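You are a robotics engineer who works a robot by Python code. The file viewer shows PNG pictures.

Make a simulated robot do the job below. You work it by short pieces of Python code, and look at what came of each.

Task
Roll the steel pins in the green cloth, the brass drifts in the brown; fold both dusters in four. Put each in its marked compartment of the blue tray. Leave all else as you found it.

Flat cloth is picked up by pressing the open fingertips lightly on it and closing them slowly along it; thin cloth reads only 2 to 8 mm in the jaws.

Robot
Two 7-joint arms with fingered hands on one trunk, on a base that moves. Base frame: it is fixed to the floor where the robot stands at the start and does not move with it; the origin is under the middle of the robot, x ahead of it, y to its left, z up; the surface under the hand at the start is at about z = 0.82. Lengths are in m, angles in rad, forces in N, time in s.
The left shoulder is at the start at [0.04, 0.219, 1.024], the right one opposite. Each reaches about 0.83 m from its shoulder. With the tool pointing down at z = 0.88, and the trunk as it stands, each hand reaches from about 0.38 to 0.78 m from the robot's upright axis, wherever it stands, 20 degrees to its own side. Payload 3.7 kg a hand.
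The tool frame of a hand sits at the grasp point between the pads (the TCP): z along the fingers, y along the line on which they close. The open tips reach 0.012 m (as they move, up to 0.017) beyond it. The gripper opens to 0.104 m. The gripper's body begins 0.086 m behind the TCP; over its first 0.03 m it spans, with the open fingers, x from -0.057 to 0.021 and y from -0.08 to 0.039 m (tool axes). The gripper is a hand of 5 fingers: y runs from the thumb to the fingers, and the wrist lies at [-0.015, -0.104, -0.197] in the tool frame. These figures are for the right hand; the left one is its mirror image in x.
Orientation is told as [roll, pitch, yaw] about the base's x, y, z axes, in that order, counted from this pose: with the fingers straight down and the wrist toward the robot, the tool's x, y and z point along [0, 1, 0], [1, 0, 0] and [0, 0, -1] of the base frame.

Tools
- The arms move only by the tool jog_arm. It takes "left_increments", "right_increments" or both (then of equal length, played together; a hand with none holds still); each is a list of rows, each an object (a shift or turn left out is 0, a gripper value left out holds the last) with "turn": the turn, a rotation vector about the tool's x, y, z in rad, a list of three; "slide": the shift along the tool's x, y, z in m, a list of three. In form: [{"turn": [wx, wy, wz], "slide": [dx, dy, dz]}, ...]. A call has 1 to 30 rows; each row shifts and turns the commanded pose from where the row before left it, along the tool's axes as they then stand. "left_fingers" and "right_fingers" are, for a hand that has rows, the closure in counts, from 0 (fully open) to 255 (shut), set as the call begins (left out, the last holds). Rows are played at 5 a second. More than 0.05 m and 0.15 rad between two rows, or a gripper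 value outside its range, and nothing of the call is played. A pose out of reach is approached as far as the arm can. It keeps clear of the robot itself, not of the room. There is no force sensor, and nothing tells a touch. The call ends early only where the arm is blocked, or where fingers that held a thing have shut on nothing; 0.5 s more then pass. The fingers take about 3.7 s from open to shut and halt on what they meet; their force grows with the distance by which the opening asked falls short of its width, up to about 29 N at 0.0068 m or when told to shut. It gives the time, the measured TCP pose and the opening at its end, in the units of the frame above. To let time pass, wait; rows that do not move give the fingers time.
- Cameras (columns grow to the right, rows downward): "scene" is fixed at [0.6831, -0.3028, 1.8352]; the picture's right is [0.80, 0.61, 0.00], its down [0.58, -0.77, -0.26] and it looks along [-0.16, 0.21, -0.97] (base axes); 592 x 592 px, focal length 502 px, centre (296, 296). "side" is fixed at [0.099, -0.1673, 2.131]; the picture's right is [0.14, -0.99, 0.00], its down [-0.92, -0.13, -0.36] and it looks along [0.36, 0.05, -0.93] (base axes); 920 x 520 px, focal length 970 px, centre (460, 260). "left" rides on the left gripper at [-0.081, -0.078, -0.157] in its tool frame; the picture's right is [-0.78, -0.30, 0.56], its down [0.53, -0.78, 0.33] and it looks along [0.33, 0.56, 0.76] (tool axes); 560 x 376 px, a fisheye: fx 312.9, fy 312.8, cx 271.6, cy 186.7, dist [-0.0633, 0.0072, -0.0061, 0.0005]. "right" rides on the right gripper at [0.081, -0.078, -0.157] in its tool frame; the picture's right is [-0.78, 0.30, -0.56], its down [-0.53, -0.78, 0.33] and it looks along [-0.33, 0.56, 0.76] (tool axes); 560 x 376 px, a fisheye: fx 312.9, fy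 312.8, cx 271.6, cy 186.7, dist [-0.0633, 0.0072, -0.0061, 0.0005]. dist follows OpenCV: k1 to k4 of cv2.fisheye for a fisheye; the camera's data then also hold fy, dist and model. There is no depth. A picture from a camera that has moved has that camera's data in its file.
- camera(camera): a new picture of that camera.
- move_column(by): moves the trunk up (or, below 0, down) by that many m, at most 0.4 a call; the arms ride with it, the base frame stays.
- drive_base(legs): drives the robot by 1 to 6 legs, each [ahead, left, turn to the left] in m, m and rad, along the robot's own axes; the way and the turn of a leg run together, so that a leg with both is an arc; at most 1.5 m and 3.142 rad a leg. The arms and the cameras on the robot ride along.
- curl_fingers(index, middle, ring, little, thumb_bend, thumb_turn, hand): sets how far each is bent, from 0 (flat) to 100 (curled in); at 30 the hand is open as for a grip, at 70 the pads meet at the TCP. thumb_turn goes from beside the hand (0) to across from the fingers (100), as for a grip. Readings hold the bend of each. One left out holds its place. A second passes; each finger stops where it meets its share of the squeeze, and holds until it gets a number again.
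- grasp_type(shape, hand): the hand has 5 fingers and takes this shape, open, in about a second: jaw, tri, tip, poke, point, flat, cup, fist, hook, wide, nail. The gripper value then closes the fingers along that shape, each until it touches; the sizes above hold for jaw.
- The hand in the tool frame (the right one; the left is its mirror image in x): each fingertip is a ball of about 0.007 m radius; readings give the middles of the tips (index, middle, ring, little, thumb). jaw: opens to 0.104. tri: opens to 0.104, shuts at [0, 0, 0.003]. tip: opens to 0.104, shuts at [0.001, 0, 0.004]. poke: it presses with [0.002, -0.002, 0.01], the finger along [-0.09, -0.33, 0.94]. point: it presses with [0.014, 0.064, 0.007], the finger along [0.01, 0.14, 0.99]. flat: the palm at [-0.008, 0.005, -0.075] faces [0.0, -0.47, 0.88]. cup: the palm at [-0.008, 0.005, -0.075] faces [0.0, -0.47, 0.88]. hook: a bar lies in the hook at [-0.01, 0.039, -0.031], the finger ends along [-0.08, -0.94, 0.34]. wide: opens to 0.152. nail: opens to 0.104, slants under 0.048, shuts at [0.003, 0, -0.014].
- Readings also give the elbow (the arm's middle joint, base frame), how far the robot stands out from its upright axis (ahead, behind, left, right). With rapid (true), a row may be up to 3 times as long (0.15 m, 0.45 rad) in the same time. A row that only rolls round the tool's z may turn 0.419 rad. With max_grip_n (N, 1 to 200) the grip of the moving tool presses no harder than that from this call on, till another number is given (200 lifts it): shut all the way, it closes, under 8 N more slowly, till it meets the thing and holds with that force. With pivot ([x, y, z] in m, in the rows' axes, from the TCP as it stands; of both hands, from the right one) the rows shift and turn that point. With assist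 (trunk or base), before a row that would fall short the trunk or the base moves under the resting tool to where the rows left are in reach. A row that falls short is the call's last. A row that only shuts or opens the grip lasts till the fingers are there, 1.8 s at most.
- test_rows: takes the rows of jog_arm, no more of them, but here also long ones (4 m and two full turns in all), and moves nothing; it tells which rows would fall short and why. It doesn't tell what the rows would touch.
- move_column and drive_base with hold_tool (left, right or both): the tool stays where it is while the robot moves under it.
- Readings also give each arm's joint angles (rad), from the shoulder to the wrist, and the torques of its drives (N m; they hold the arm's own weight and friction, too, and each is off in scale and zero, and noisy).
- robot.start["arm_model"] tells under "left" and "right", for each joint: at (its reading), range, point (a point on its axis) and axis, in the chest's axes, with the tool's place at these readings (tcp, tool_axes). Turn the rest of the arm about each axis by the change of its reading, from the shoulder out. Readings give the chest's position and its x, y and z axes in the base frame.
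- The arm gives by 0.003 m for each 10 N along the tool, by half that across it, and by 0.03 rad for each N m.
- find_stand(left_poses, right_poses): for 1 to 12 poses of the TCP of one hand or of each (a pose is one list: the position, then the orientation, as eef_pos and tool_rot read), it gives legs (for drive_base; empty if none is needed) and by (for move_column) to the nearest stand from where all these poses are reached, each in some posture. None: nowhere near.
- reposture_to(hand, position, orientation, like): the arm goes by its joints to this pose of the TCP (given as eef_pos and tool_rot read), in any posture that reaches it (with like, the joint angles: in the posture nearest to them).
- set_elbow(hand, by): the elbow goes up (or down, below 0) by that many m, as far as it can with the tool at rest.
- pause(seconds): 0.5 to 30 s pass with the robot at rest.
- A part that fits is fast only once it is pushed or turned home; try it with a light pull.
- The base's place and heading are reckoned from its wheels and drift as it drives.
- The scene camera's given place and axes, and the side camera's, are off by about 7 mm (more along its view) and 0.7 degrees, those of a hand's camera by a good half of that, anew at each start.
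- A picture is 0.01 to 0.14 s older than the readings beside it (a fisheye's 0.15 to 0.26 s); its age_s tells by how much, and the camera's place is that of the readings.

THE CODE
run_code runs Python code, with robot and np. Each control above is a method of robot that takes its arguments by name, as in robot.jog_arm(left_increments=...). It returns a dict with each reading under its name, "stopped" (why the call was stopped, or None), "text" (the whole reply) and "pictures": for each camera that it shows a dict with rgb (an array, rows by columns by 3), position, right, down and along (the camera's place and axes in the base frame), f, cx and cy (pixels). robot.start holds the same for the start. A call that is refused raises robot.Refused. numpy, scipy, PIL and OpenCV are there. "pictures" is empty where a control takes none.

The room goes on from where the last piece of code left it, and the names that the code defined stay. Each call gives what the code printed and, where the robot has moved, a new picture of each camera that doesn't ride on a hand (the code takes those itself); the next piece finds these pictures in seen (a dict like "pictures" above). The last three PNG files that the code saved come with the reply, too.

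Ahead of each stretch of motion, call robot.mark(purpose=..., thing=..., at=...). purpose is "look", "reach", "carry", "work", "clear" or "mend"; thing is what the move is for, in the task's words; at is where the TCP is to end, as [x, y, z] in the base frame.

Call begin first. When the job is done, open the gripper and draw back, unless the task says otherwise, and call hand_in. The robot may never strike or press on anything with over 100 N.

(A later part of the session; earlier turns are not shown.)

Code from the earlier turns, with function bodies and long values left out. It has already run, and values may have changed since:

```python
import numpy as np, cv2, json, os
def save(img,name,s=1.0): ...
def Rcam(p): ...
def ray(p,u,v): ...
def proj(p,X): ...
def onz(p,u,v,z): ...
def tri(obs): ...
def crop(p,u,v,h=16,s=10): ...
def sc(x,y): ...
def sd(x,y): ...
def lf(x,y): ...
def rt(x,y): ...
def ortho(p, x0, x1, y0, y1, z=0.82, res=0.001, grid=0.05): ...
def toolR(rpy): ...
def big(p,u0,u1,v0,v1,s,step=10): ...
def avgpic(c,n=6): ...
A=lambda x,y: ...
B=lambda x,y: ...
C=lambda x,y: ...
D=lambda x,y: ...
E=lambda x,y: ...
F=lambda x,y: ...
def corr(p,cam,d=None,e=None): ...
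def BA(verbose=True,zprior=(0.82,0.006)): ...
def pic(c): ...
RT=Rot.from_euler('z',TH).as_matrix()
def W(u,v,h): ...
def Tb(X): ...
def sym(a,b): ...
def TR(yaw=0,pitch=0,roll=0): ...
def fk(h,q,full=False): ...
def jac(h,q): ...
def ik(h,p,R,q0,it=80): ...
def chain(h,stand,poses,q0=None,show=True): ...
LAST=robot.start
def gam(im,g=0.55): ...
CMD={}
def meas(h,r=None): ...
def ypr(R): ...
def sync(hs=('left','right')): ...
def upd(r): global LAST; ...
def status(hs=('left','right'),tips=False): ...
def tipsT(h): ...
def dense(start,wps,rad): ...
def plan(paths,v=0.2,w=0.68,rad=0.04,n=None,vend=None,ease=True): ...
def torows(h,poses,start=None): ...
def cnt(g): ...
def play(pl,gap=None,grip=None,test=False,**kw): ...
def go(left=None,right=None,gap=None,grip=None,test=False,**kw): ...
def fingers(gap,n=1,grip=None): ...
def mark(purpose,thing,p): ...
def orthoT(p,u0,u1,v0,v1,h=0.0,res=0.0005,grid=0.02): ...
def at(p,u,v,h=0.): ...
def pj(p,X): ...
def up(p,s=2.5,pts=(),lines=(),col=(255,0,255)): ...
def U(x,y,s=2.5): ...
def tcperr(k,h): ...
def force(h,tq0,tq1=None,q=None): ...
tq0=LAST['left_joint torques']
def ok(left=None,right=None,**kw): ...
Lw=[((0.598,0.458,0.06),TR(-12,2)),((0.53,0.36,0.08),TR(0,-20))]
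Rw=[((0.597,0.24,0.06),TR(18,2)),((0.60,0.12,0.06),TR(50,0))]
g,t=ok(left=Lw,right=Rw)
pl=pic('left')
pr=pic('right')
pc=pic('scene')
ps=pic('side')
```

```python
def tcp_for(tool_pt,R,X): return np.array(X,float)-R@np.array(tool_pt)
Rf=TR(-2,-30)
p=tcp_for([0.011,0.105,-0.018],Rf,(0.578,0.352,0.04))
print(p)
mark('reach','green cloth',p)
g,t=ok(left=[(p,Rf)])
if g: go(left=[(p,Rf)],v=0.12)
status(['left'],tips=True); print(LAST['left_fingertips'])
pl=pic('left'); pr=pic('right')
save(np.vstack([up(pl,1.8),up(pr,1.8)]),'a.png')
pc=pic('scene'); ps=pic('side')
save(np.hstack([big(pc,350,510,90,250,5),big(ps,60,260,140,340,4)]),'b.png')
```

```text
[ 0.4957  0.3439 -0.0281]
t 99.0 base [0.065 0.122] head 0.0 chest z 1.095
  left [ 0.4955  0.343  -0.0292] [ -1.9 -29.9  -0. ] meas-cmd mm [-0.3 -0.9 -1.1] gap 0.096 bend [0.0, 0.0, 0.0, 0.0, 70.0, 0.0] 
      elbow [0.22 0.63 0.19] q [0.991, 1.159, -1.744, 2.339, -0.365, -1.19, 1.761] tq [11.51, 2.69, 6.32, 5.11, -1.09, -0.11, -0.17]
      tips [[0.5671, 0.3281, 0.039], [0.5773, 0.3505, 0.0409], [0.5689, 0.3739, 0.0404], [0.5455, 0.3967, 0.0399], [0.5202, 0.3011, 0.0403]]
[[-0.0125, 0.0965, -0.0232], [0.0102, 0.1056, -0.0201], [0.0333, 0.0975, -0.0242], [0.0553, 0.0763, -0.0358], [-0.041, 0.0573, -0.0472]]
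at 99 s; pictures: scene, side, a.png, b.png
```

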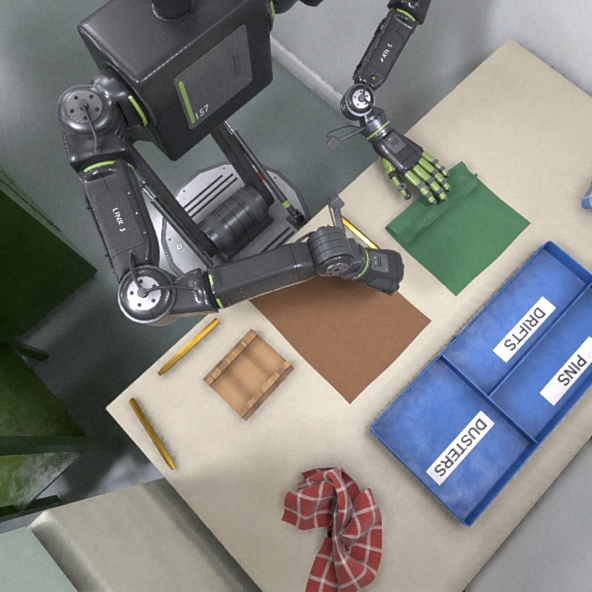

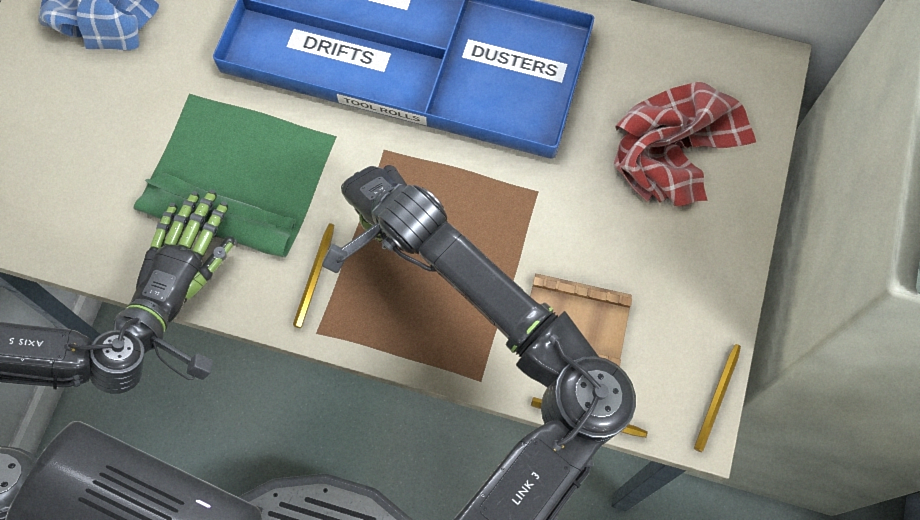

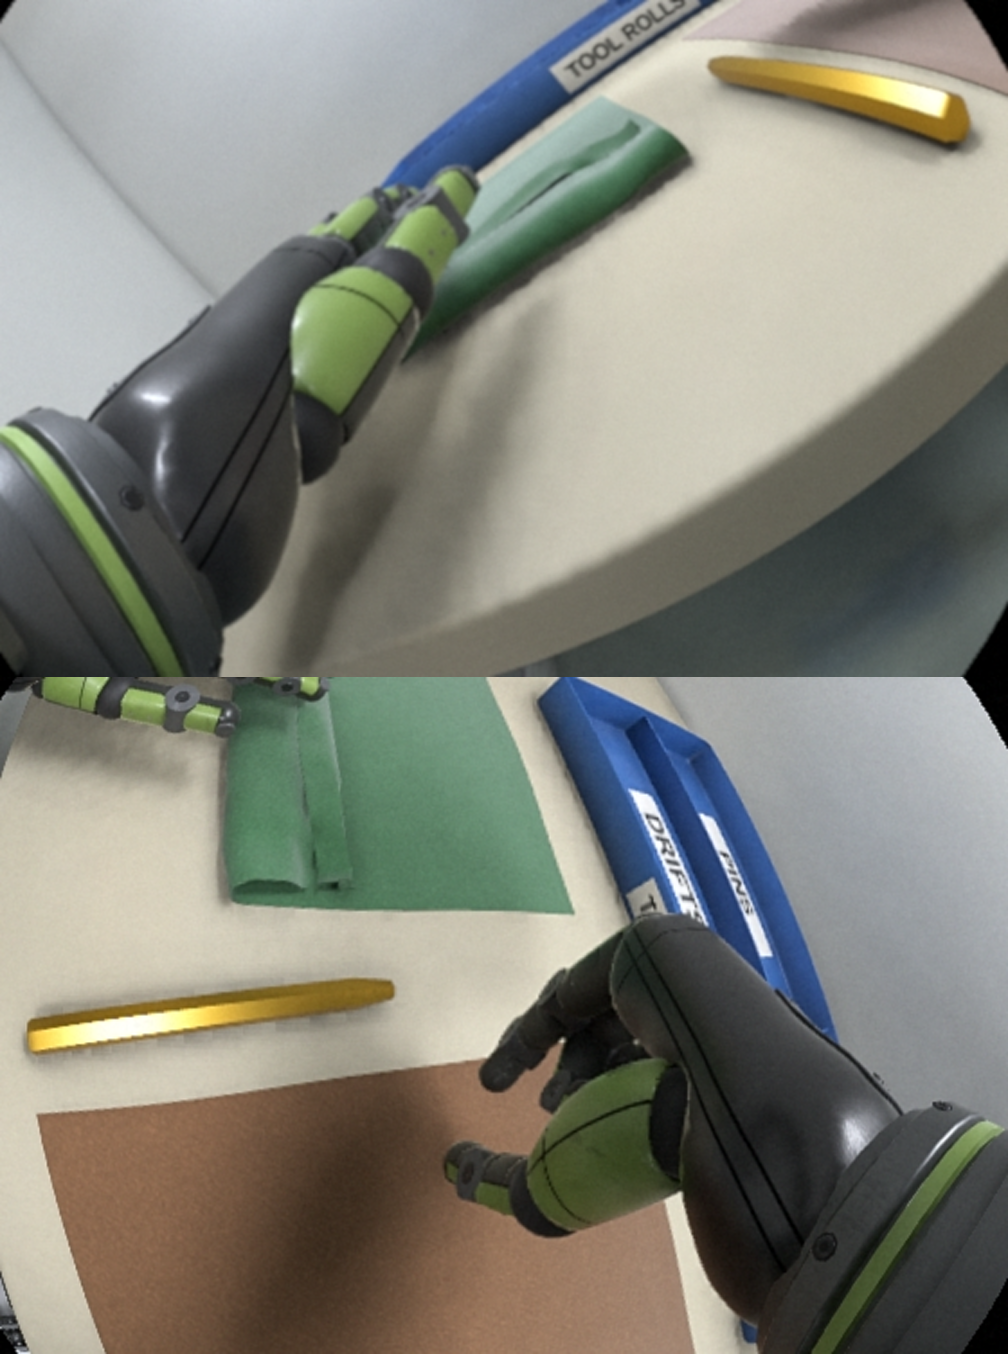

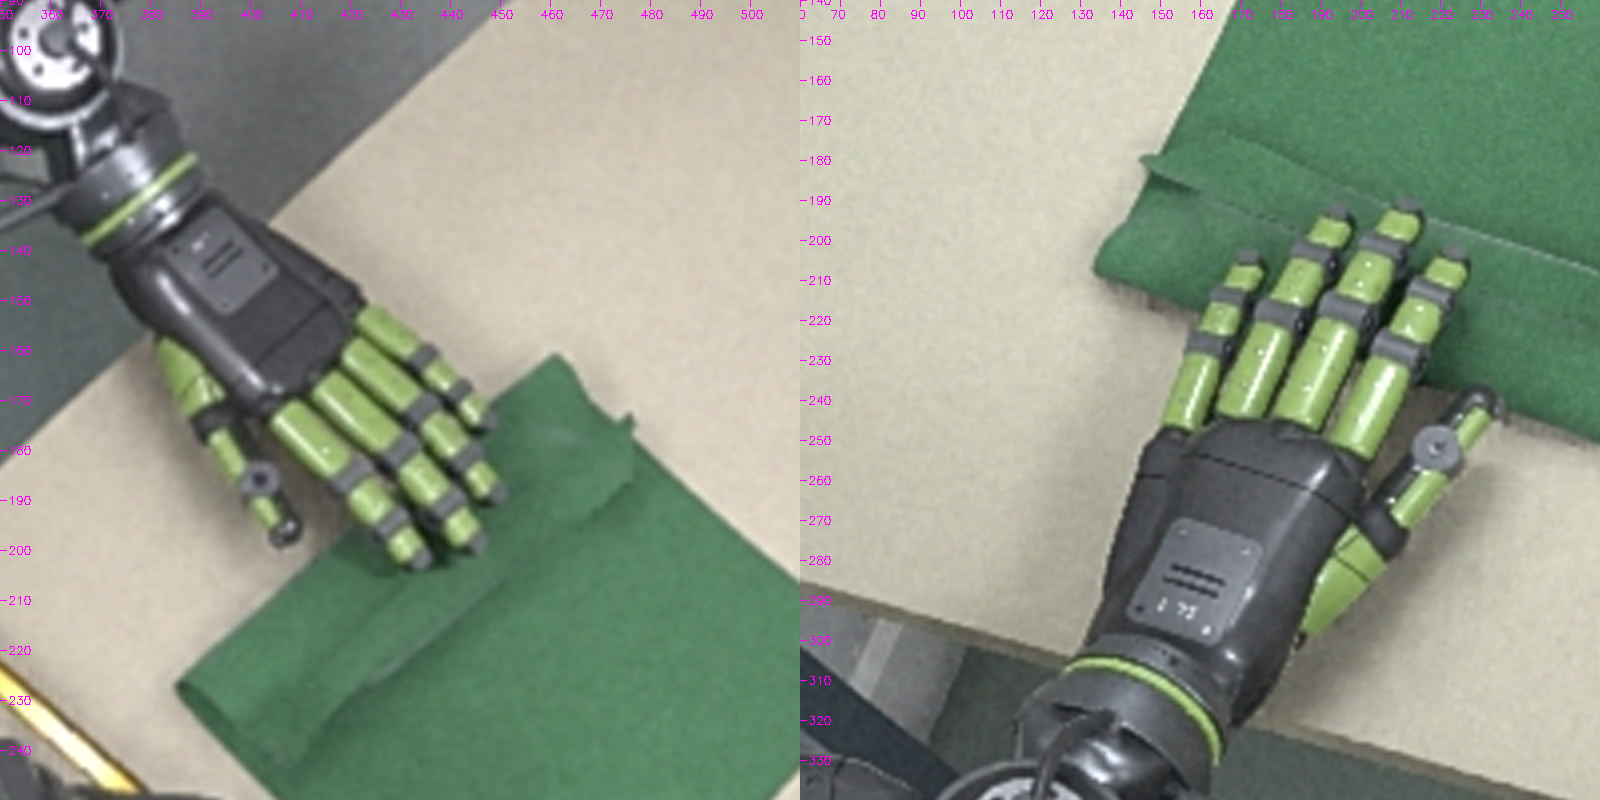

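```python
print('cam',Tb(pl['position']))
def onv(p,uv,v):
    d=RT.T@ray(p,*uv); c=Tb(p['position']); return c+d*(v-c[1])/d[1]
for nm,xy in dict(thumbbase=(312,484),thumbmid=(385,395),thumbj=(428,310),heel=(272,575),heel2=(230,620),wrist=(215,660)).items():
    print(nm,[onv(pl,U(*xy,1.8),v) for v in (0.315,0.33,0.345)])
X,e_=tri([(pc,(350+258/5,90+480/5)),(ps,(60+(1438-800)/4,140+445/4))]); print('thumb IP',Tb(X),e_)
save(gam(big(pl,80,330,60,376,4,0),0.6),'a.png')
```

```text
cam [0.3432 0.2645 0.0685]
thumbbase [array([0.3941, 0.315 , 0.0434]), array([0.4093, 0.33  , 0.036 ]), array([0.4244, 0.345 , 0.0285])]
thumbmid [array([0.4236, 0.315 , 0.0354]), array([0.4475, 0.33  , 0.0255]), array([0.4714, 0.345 , 0.0157])]
thumbj [array([0.4658, 0.315 , 0.0295]), array([0.5022, 0.33  , 0.0179]), array([0.5386, 0.345 , 0.0063])]
heel [array([0.3776, 0.315 , 0.0449]), array([0.3878, 0.33  , 0.0379]), array([0.398 , 0.345 , 0.0309])]
heel2 [array([0.3691, 0.315 , 0.0481]), array([0.3768, 0.33  , 0.042 ]), array([0.3845, 0.345 , 0.0359])]
wrist [array([0.3637, 0.315 , 0.0484]), array([0.3698, 0.33  , 0.0424]), array([0.3759, 0.345 , 0.0364])]
thumb IP [0.5015 0.3048 0.0469] [0.21036801066774768, 0.2542508987188334]
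at 99 s; pictures: a.png
```

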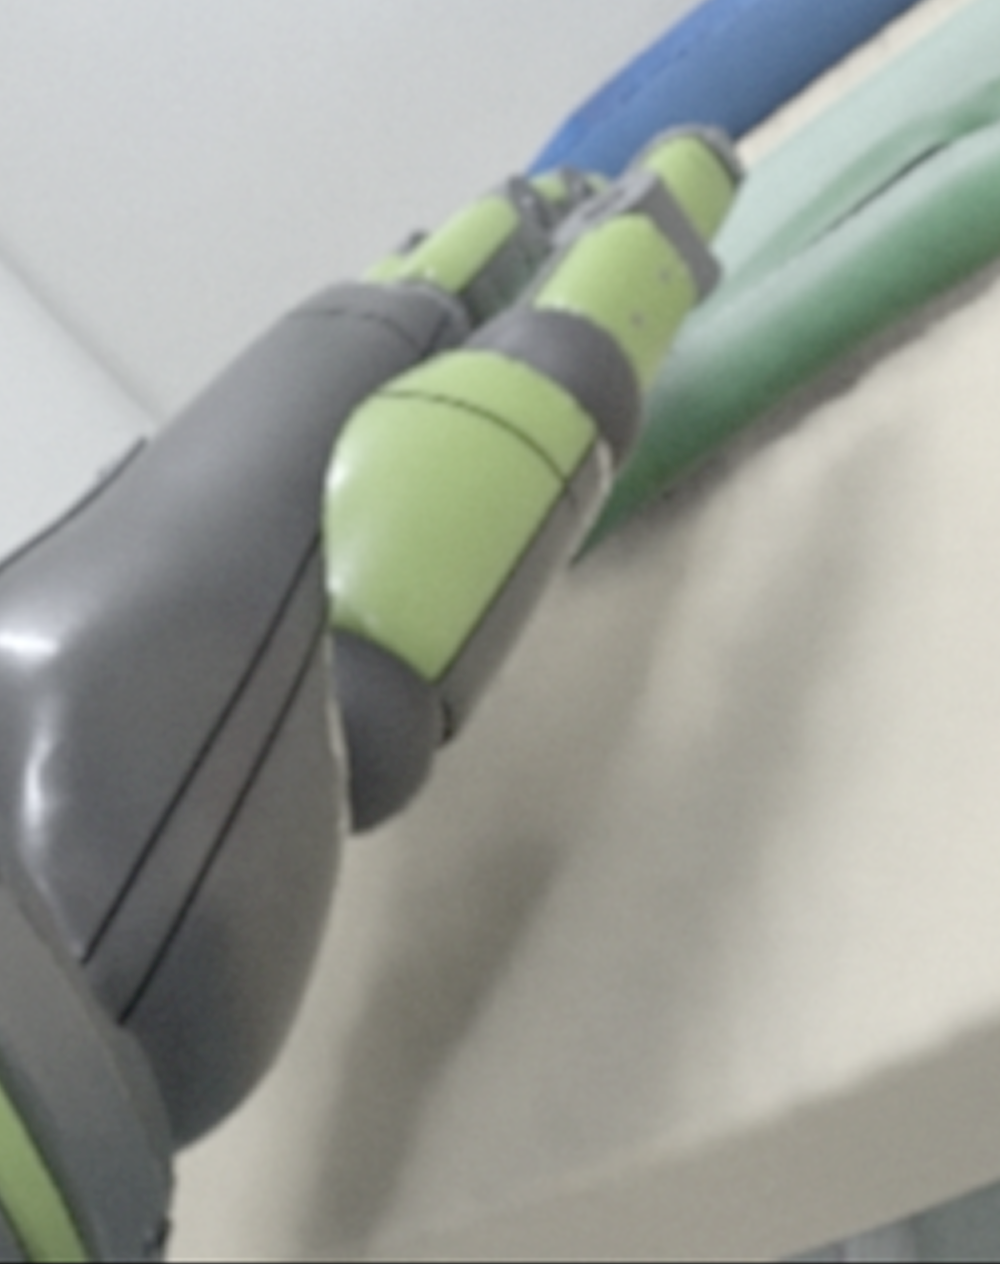

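```python
MID=np.array([0.0105,0.1056,-0.020]); Rf=TR(-2,-29)
def flatp(u,h,v=0.352,R=None): 
    R=Rf if R is None else R
    return (tcp_for(MID,R,(u,v,h)),R)
def press(h='left'):
    t=tipsT(h); p,R=meas(h); c=CMD[h][0]+CMD[h][1]@np.array(LAST[h+'_fingertips'][1])
    print('mid tip',t[1],'give mm',np.round((t[1]-c)*1000,1),'ypr',ypr(R),'bend',LAST[h+'_bend'],'F',np.round(force(h,tq0),1))
tq0=LAST['left_joint torques']; press()
mark('work','green cloth',flatp(0.63,0.02)[0])
go(left=[flatp(0.579,0.018)],v=0.05,vend=0.02); press()
pr=pic('right'); a=big(pr,60,340,0,150,4,0)
go(left=[flatp(0.629,0.021)],v=0.04); press()
pl=pic('left'); pr=pic('right')
save(np.vstack([a,big(pr,60,340,0,150,4,0)]),'a.png')
save(up(pl,2),'c.png')
pc=pic('scene'); ps=pic('side')
save(np.hstack([orthoT(p,0.45,0.78,0.15,0.52,h=0.008,res=0.0006) for p in (ps,pc)]),'b.png')
```

```text
mid tip [0.5773 0.3505 0.0409] give mm [-0.2 -0.7 -1.2] ypr [ -1.9 -29.9  -0. ] bend [0.0, 0.0, 0.0, 0.0, 70.0, 0.0] F [-0. -0. -0.]
mid tip [0.5785 0.3515 0.0185] give mm [-0.5 -0.2  0.4] ypr [ -1.9 -29.2  -0.2] bend [0.0, 0.0, 0.0, 0.0, 70.0, 0.0] F [ 4.5 -1.   1.5]
mid tip [0.6292 0.3509 0.0207] give mm [ 0.3 -0.8 -0.4] ypr [ -1.9 -29.1  -0.3] bend [1.0, 0.0, 0.0, 0.0, 70.0, 0.0] F [-0.7  0.6  0.3]
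at 102 s; pictures: scene, side, a.png, c.png, b.png
```

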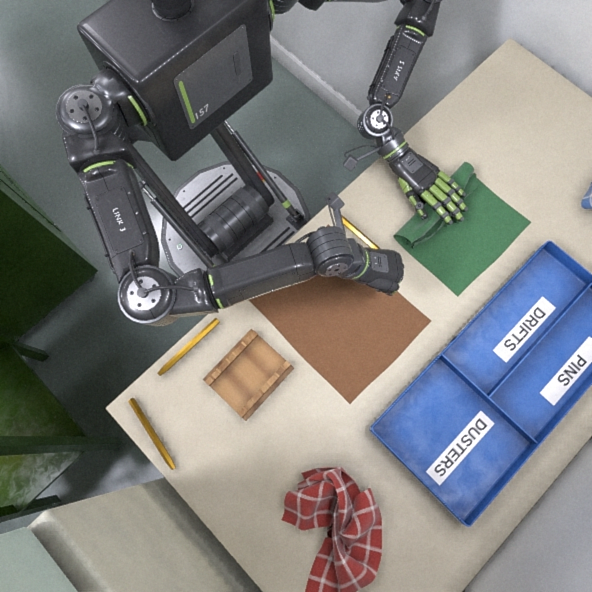

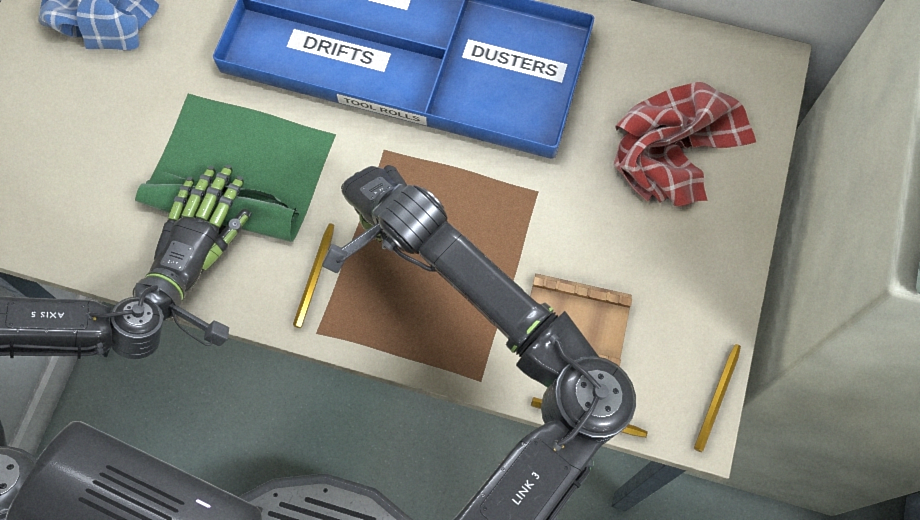

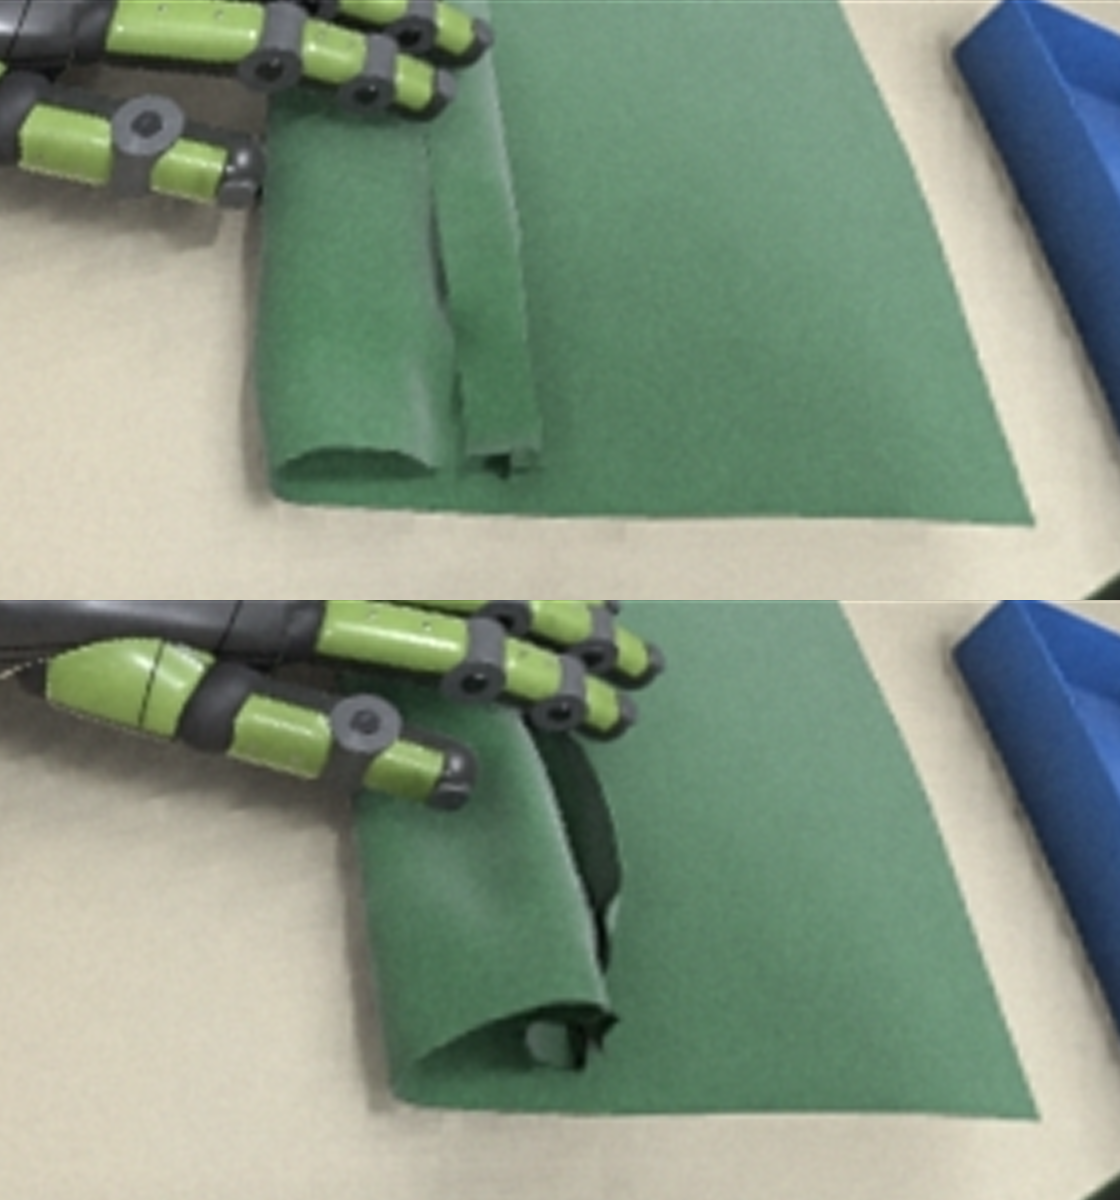

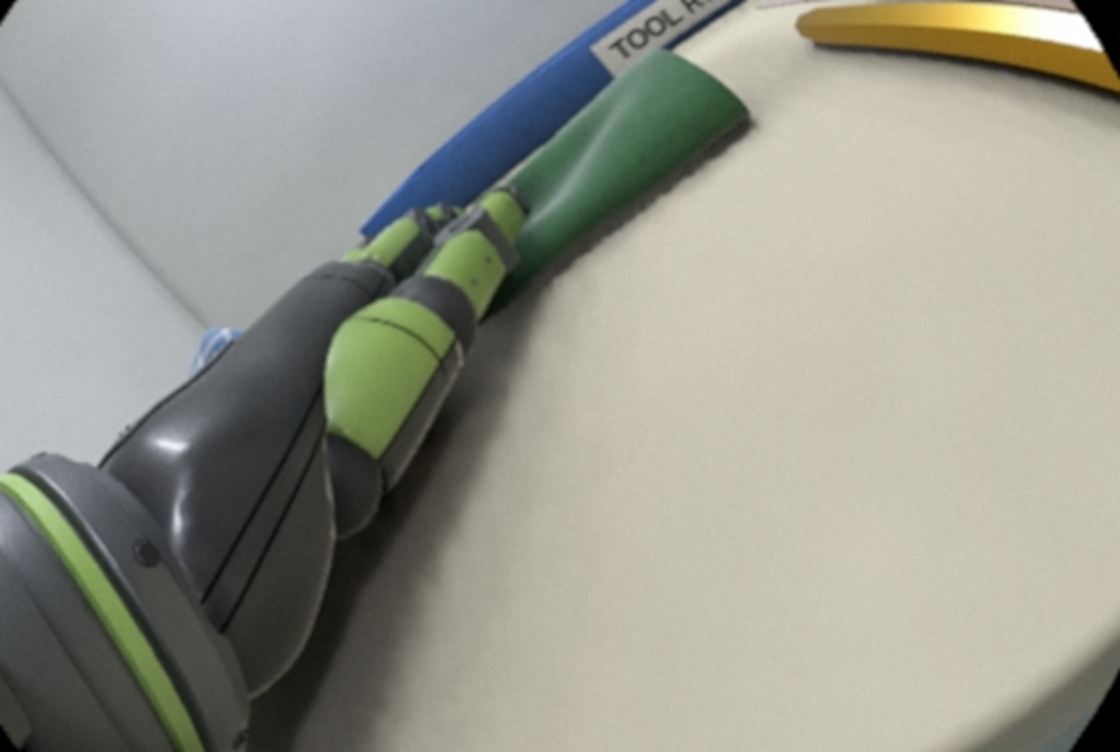

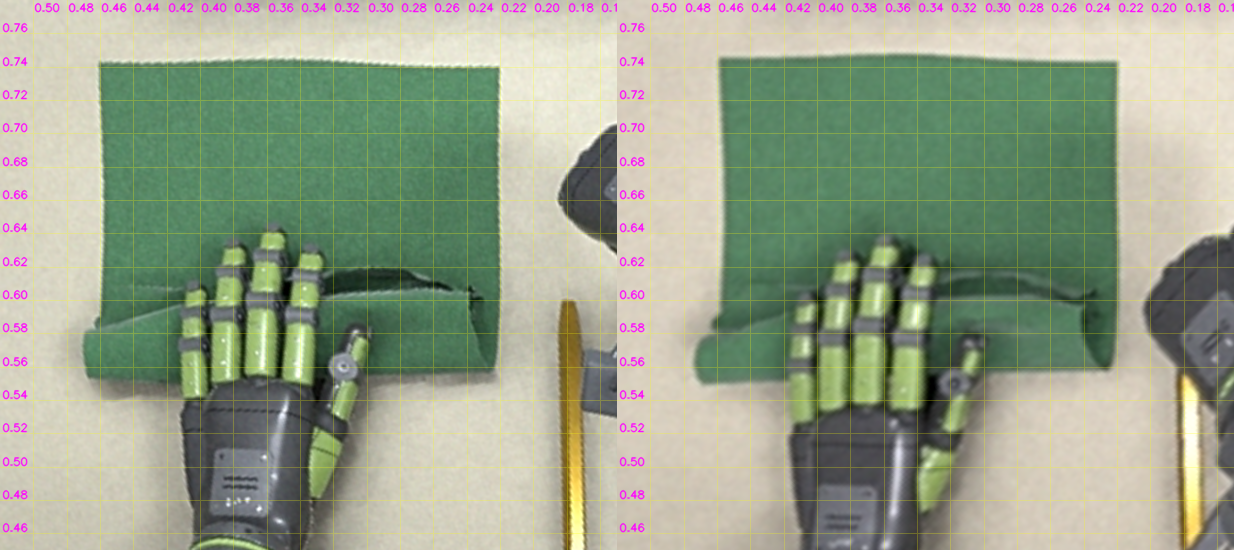

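```python
def look(u0=0.5,u1=0.82,v0=0.15,v1=0.52,crop=(60,340,0,150),hand='right'):
    global pl,pr,pc,ps
    pl=pic('left'); pr=pic('right'); pc=pic('scene'); ps=pic('side')
    save(big(pr if hand=='right' else pl,*crop,4,0),'a.png')
    save(np.hstack([orthoT(p,u0,u1,v0,v1,h=0.01,res=0.0006) for p in (ps,pc)]),'b.png')
mark('work','green cloth',flatp(0.68,0.022)[0])
go(left=[flatp(0.679,0.0215,0.347,TR(-5,-29))],v=0.04); press()
look()
```

```text
mid tip [0.6787 0.3457 0.0232] give mm [-0.2 -1.   1.6] ypr [ -4.8 -29.5  -0.3] bend [1.0, 0.0, 0.0, 0.0, 70.0, 0.0] F [-6.5  1.   3.1]
at 104 s; pictures: scene, side, a.png, b.png
```

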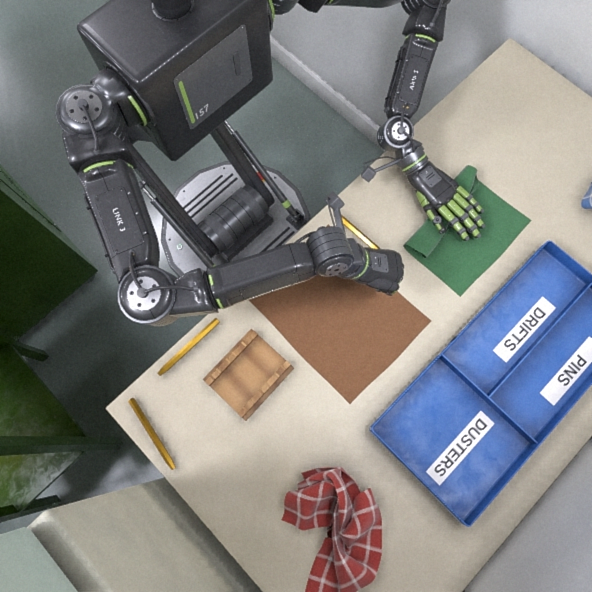

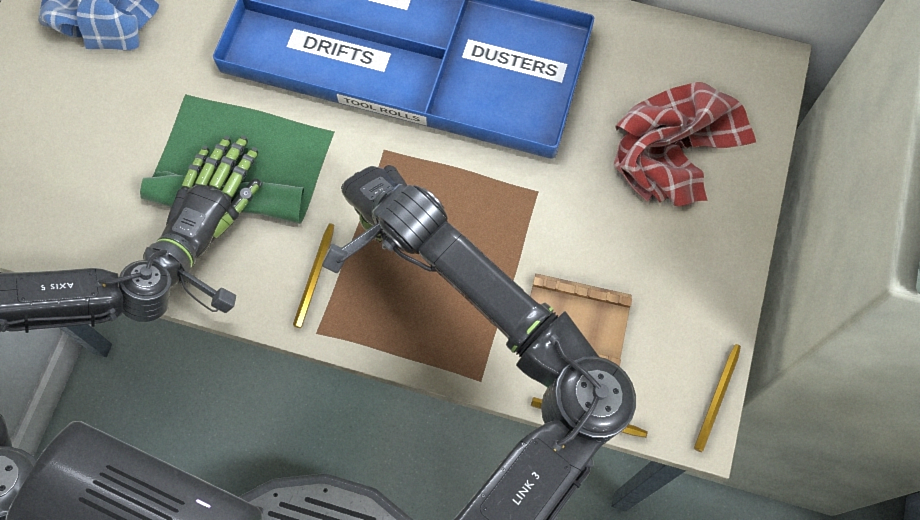

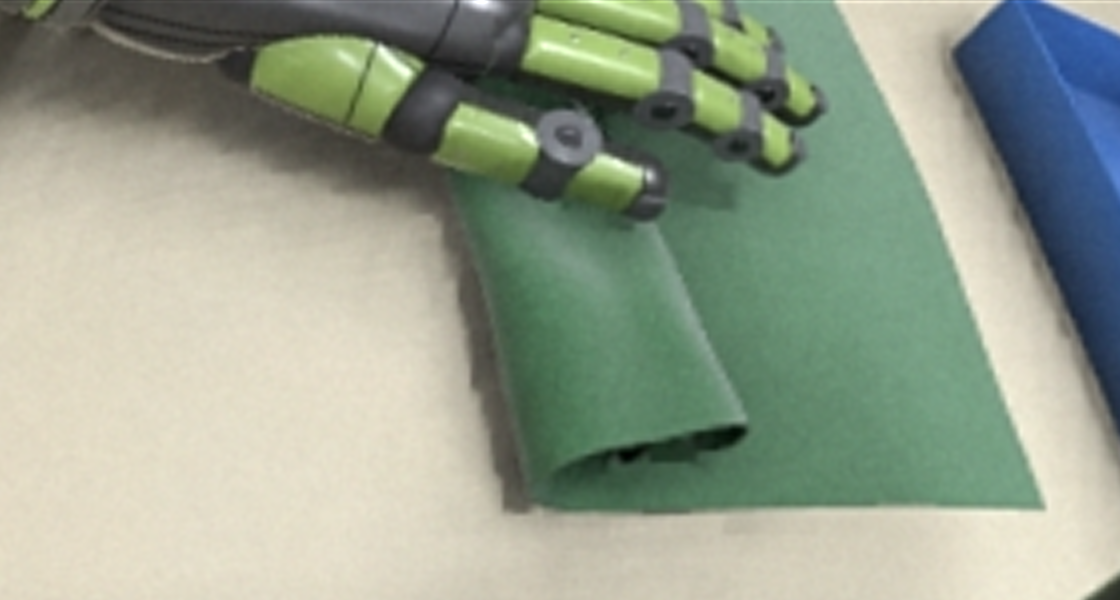

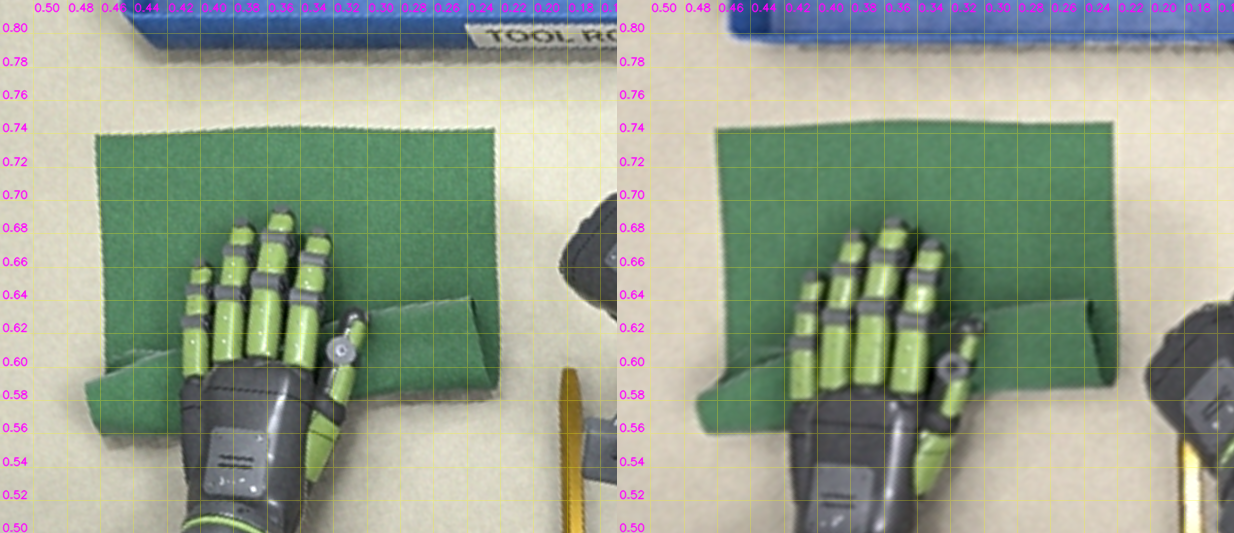

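```python
mark('work','green cloth',flatp(0.60,0.04,0.395)[0])
R2=TR(0,-27,0)
go(left=[flatp(0.677,0.045,0.349,TR(-5,-28)),flatp(0.60,0.045,0.392,R2)],v=0.12,rad=0.015); press()
look(crop=(60,340,0,150))
save(up(pl,2),'c.png')
```

```text
mid tip [0.5988 0.3897 0.0449] give mm [-1.2 -2.  -0.2] ypr [ -0.3 -27.3   0.1] bend [1.0, 0.0, 0.0, 0.0, 70.0, 0.0] F [ 0.1 -1.3  1. ]
at 106 s; pictures: scene, side, a.png, b.png, c.png
```

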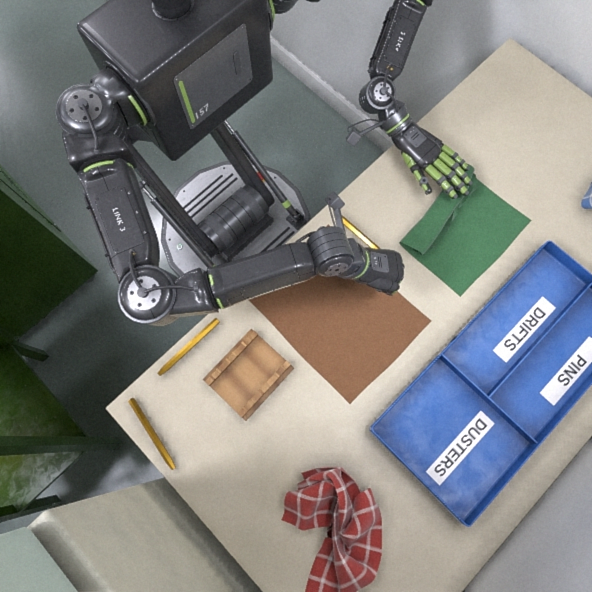

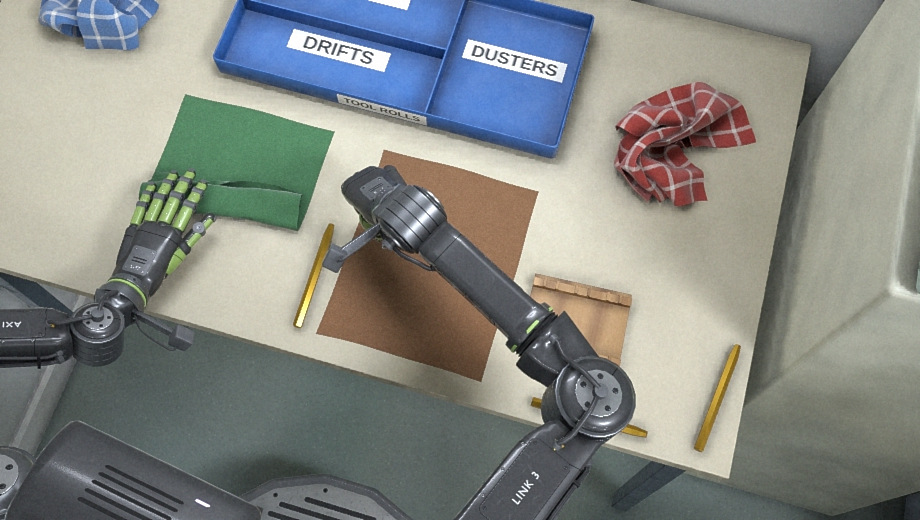

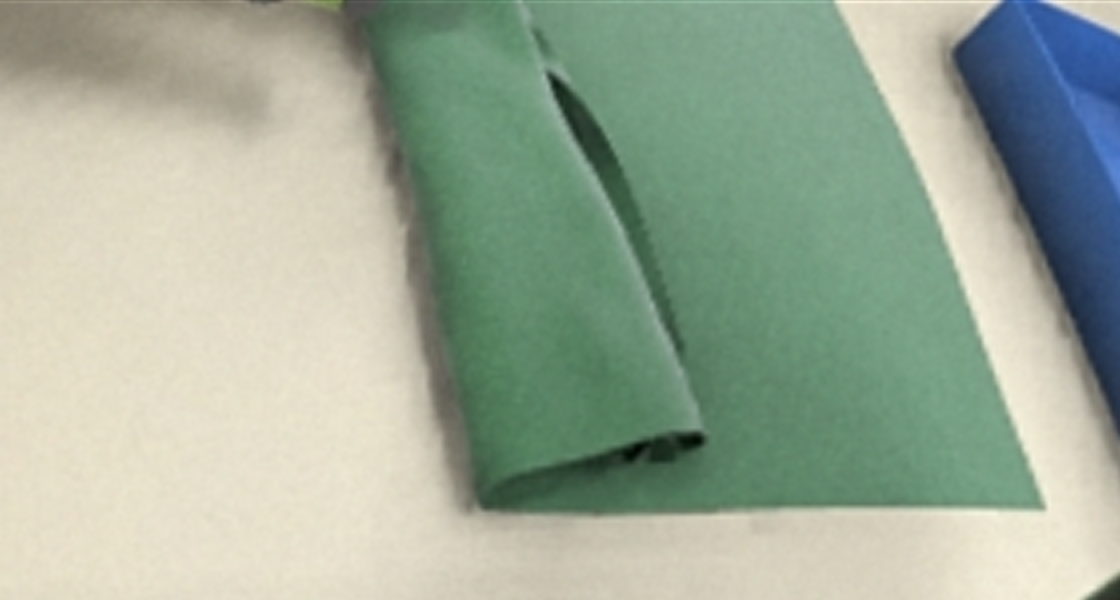

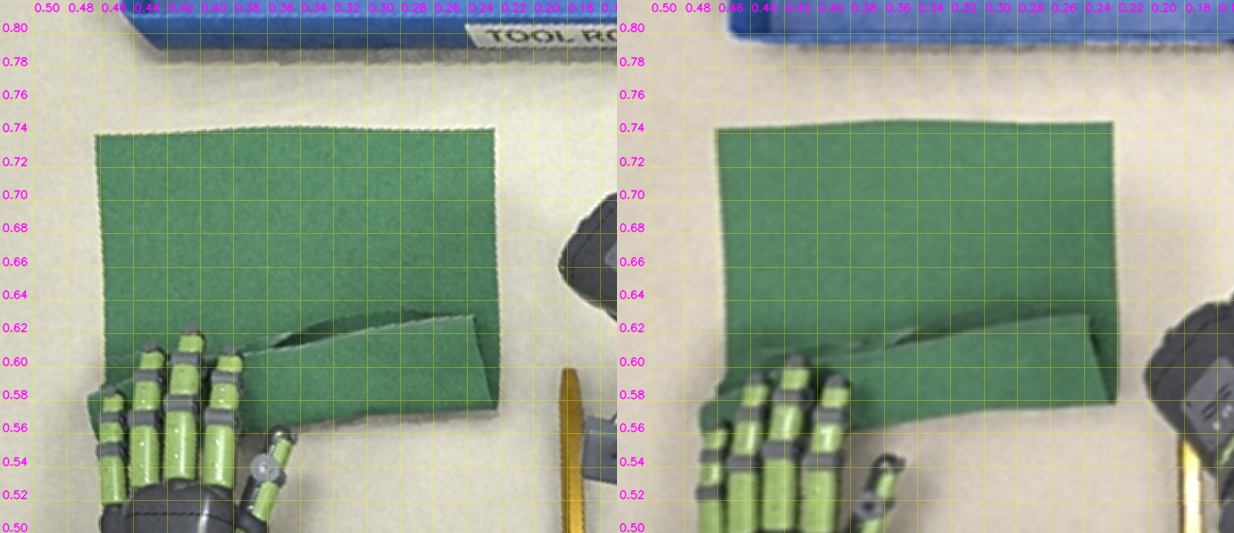

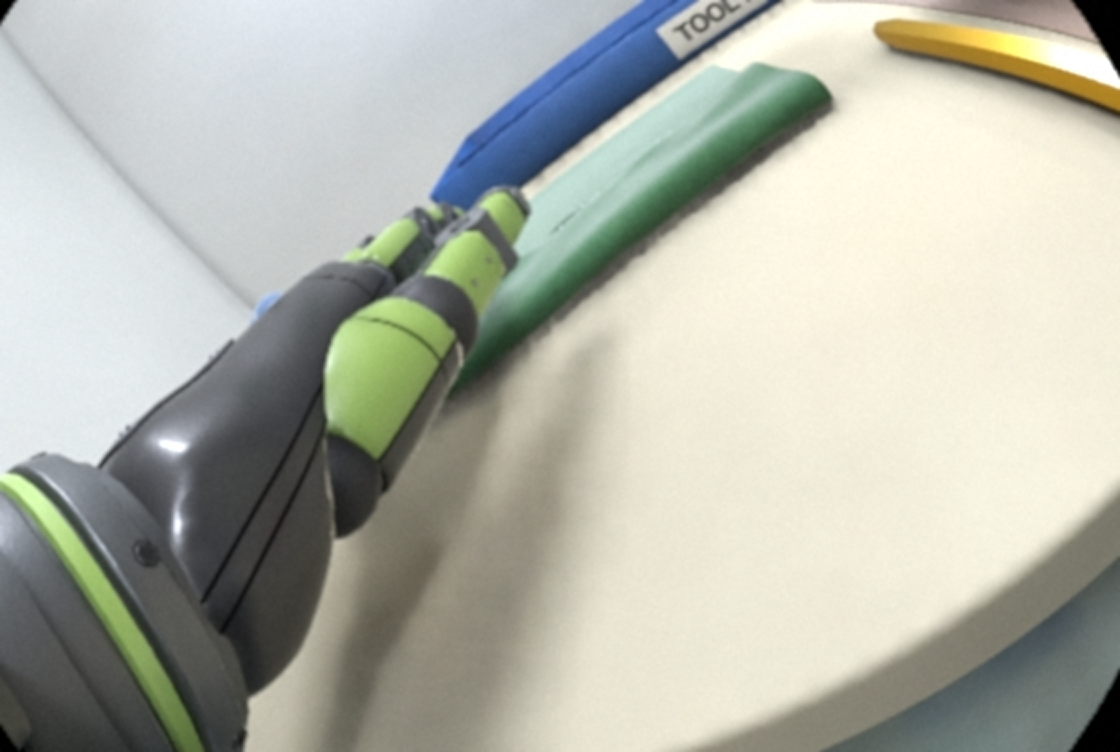

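```python
tq0=LAST['left_joint torques']
mark('work','green cloth',flatp(0.66,0.018,0.38)[0])
go(left=[flatp(0.594,0.0155,0.385,TR(2,-27))],v=0.06,vend=0.02); press()
go(left=[flatp(0.654,0.0165,0.379,TR(-4,-27))],v=0.04); press()
look()
```

```text
mid tip [0.595  0.3857 0.0189] give mm [-0.9 -0.3  1.6] ypr [  2.3 -27.7  -0.3] bend [0.0, 0.0, 0.0, 0.0, 32.0, 0.0] F [1.5 0.9 3.1]
mid tip [0.6533 0.379  0.0191] give mm [-1.4 -0.5  2.7] ypr [ -3.6 -27.6  -0.4] bend [0.0, 0.0, 0.0, 0.0, 32.0, 0.0] F [0.1 0.6 1.7]
at 109 s; pictures: scene, side, a.png, b.png
```

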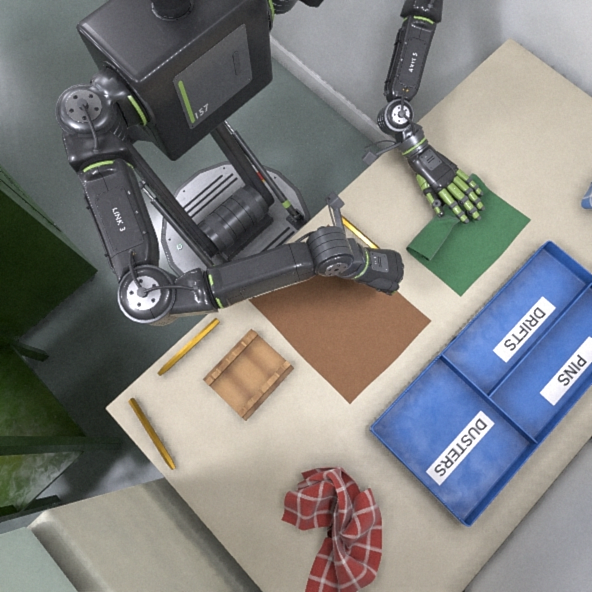

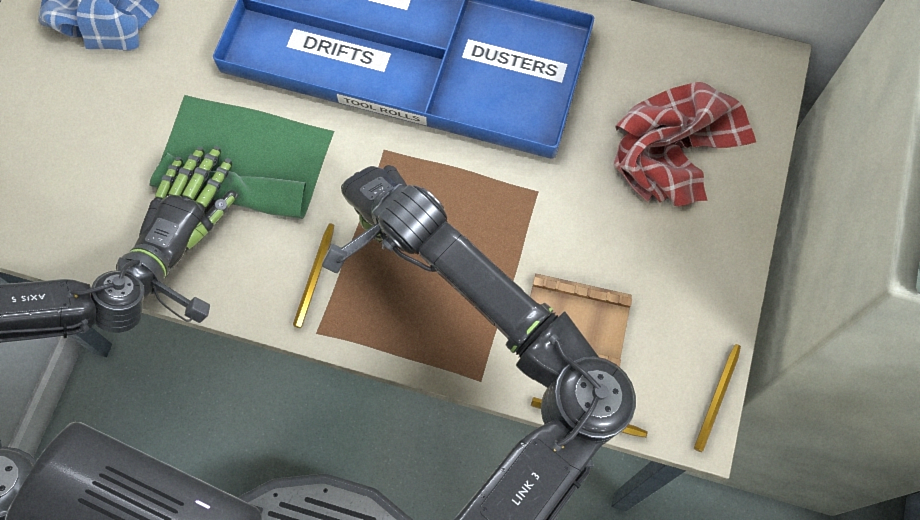

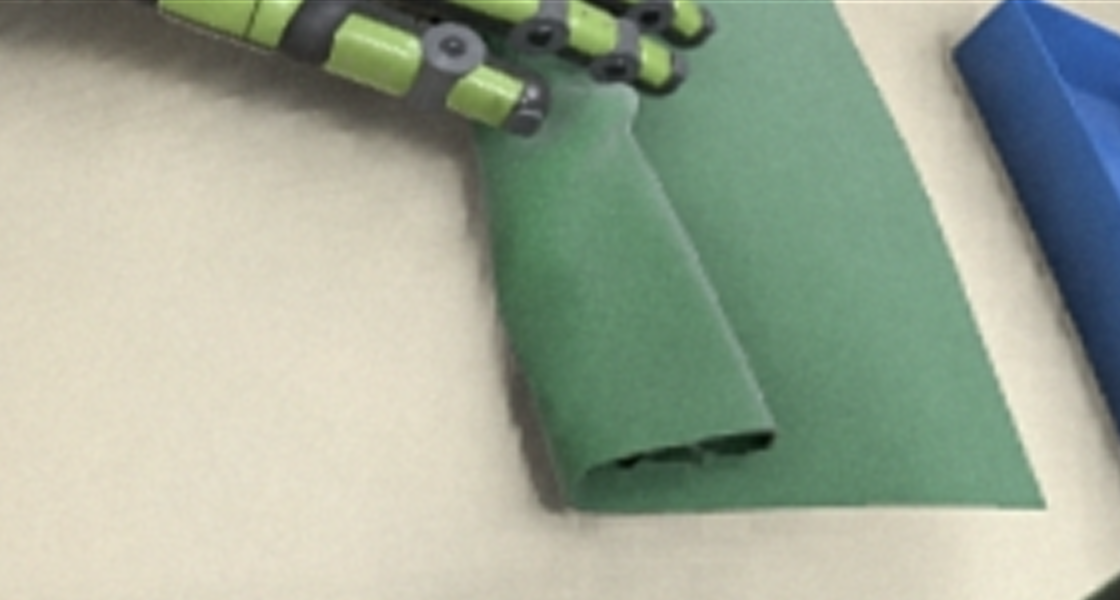

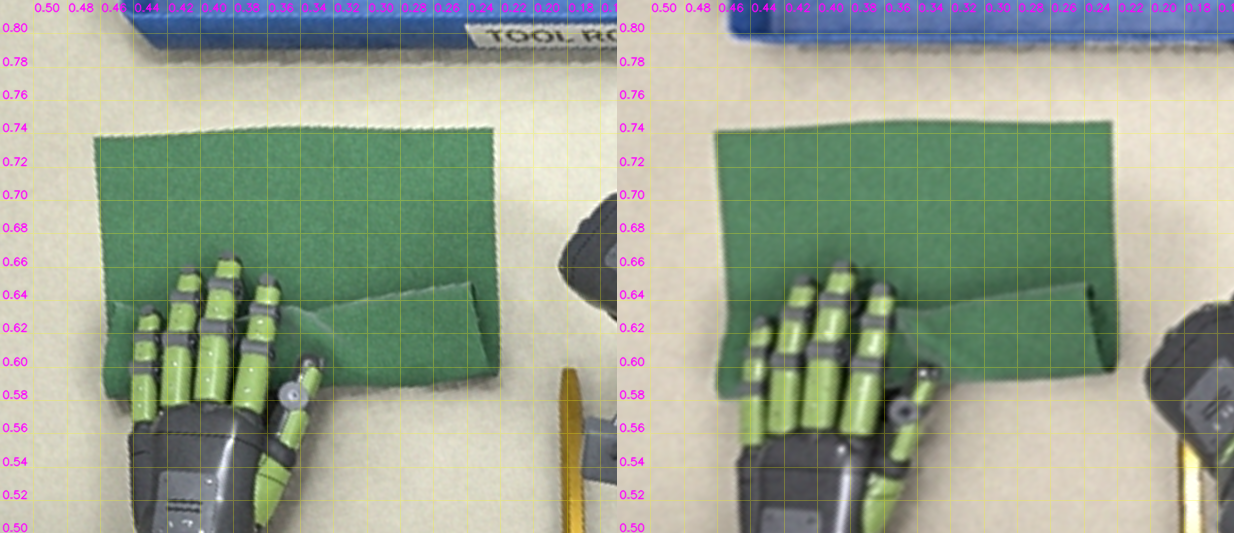

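```python
R3=TR(1,-27)
mark('mend','green cloth',flatp(0.57,0.017,0.338,R3)[0])
go(left=[flatp(0.654,0.04,0.375,TR(-3,-27)),flatp(0.652,0.04,0.338,TR(3,-27))],v=0.1,rad=0.012)
tq0=LAST['left_joint torques']; press()
look(); a=big(pr,60,340,0,150,4,0); b=np.hstack([orthoT(p,0.5,0.78,0.15,0.52,h=0.01,res=0.0006) for p in (ps,pc)])
go(left=[flatp(0.652,0.0165,0.338,TR(3,-27))],v=0.06,vend=0.02); press()
go(left=[flatp(0.572,0.015,0.338,TR(-2,-27))],v=0.05); press()
look()
save(np.vstack([a,big(pr,60,340,0,150,4,0)]),'a.png'); save(np.vstack([b,np.hstack([orthoT(p,0.47,0.78,0.15,0.52,h=0.01,res=0.0006) for p in (ps,pc)])]),'b.png')
```

```text
mid tip [0.652  0.3375 0.0399] give mm [-0.7 -1.2 -0. ] ypr [  2.8 -27.1  -0.2] bend [0.0, 0.0, 0.0, 0.0, 71.0, 0.0] F [-0. -0. -0.]
mid tip [0.6519 0.3379 0.018 ] give mm [-0.8 -0.7  1.6] ypr [  3.  -27.4  -0.4] bend [0.0, 0.0, 0.0, 0.0, 71.0, 0.0] F [-3.6  2.   6.9]
mid tip [0.5722 0.3367 0.0184] give mm [-0.9 -1.2  3.5] ypr [ -2.3 -27.9  -0. ] bend [0.0, 0.0, 0.0, 0.0, 70.0, 0.0] F [ 5.4 -2.1  8.8]
at 114 s; pictures: scene, side, a.png, b.png
```

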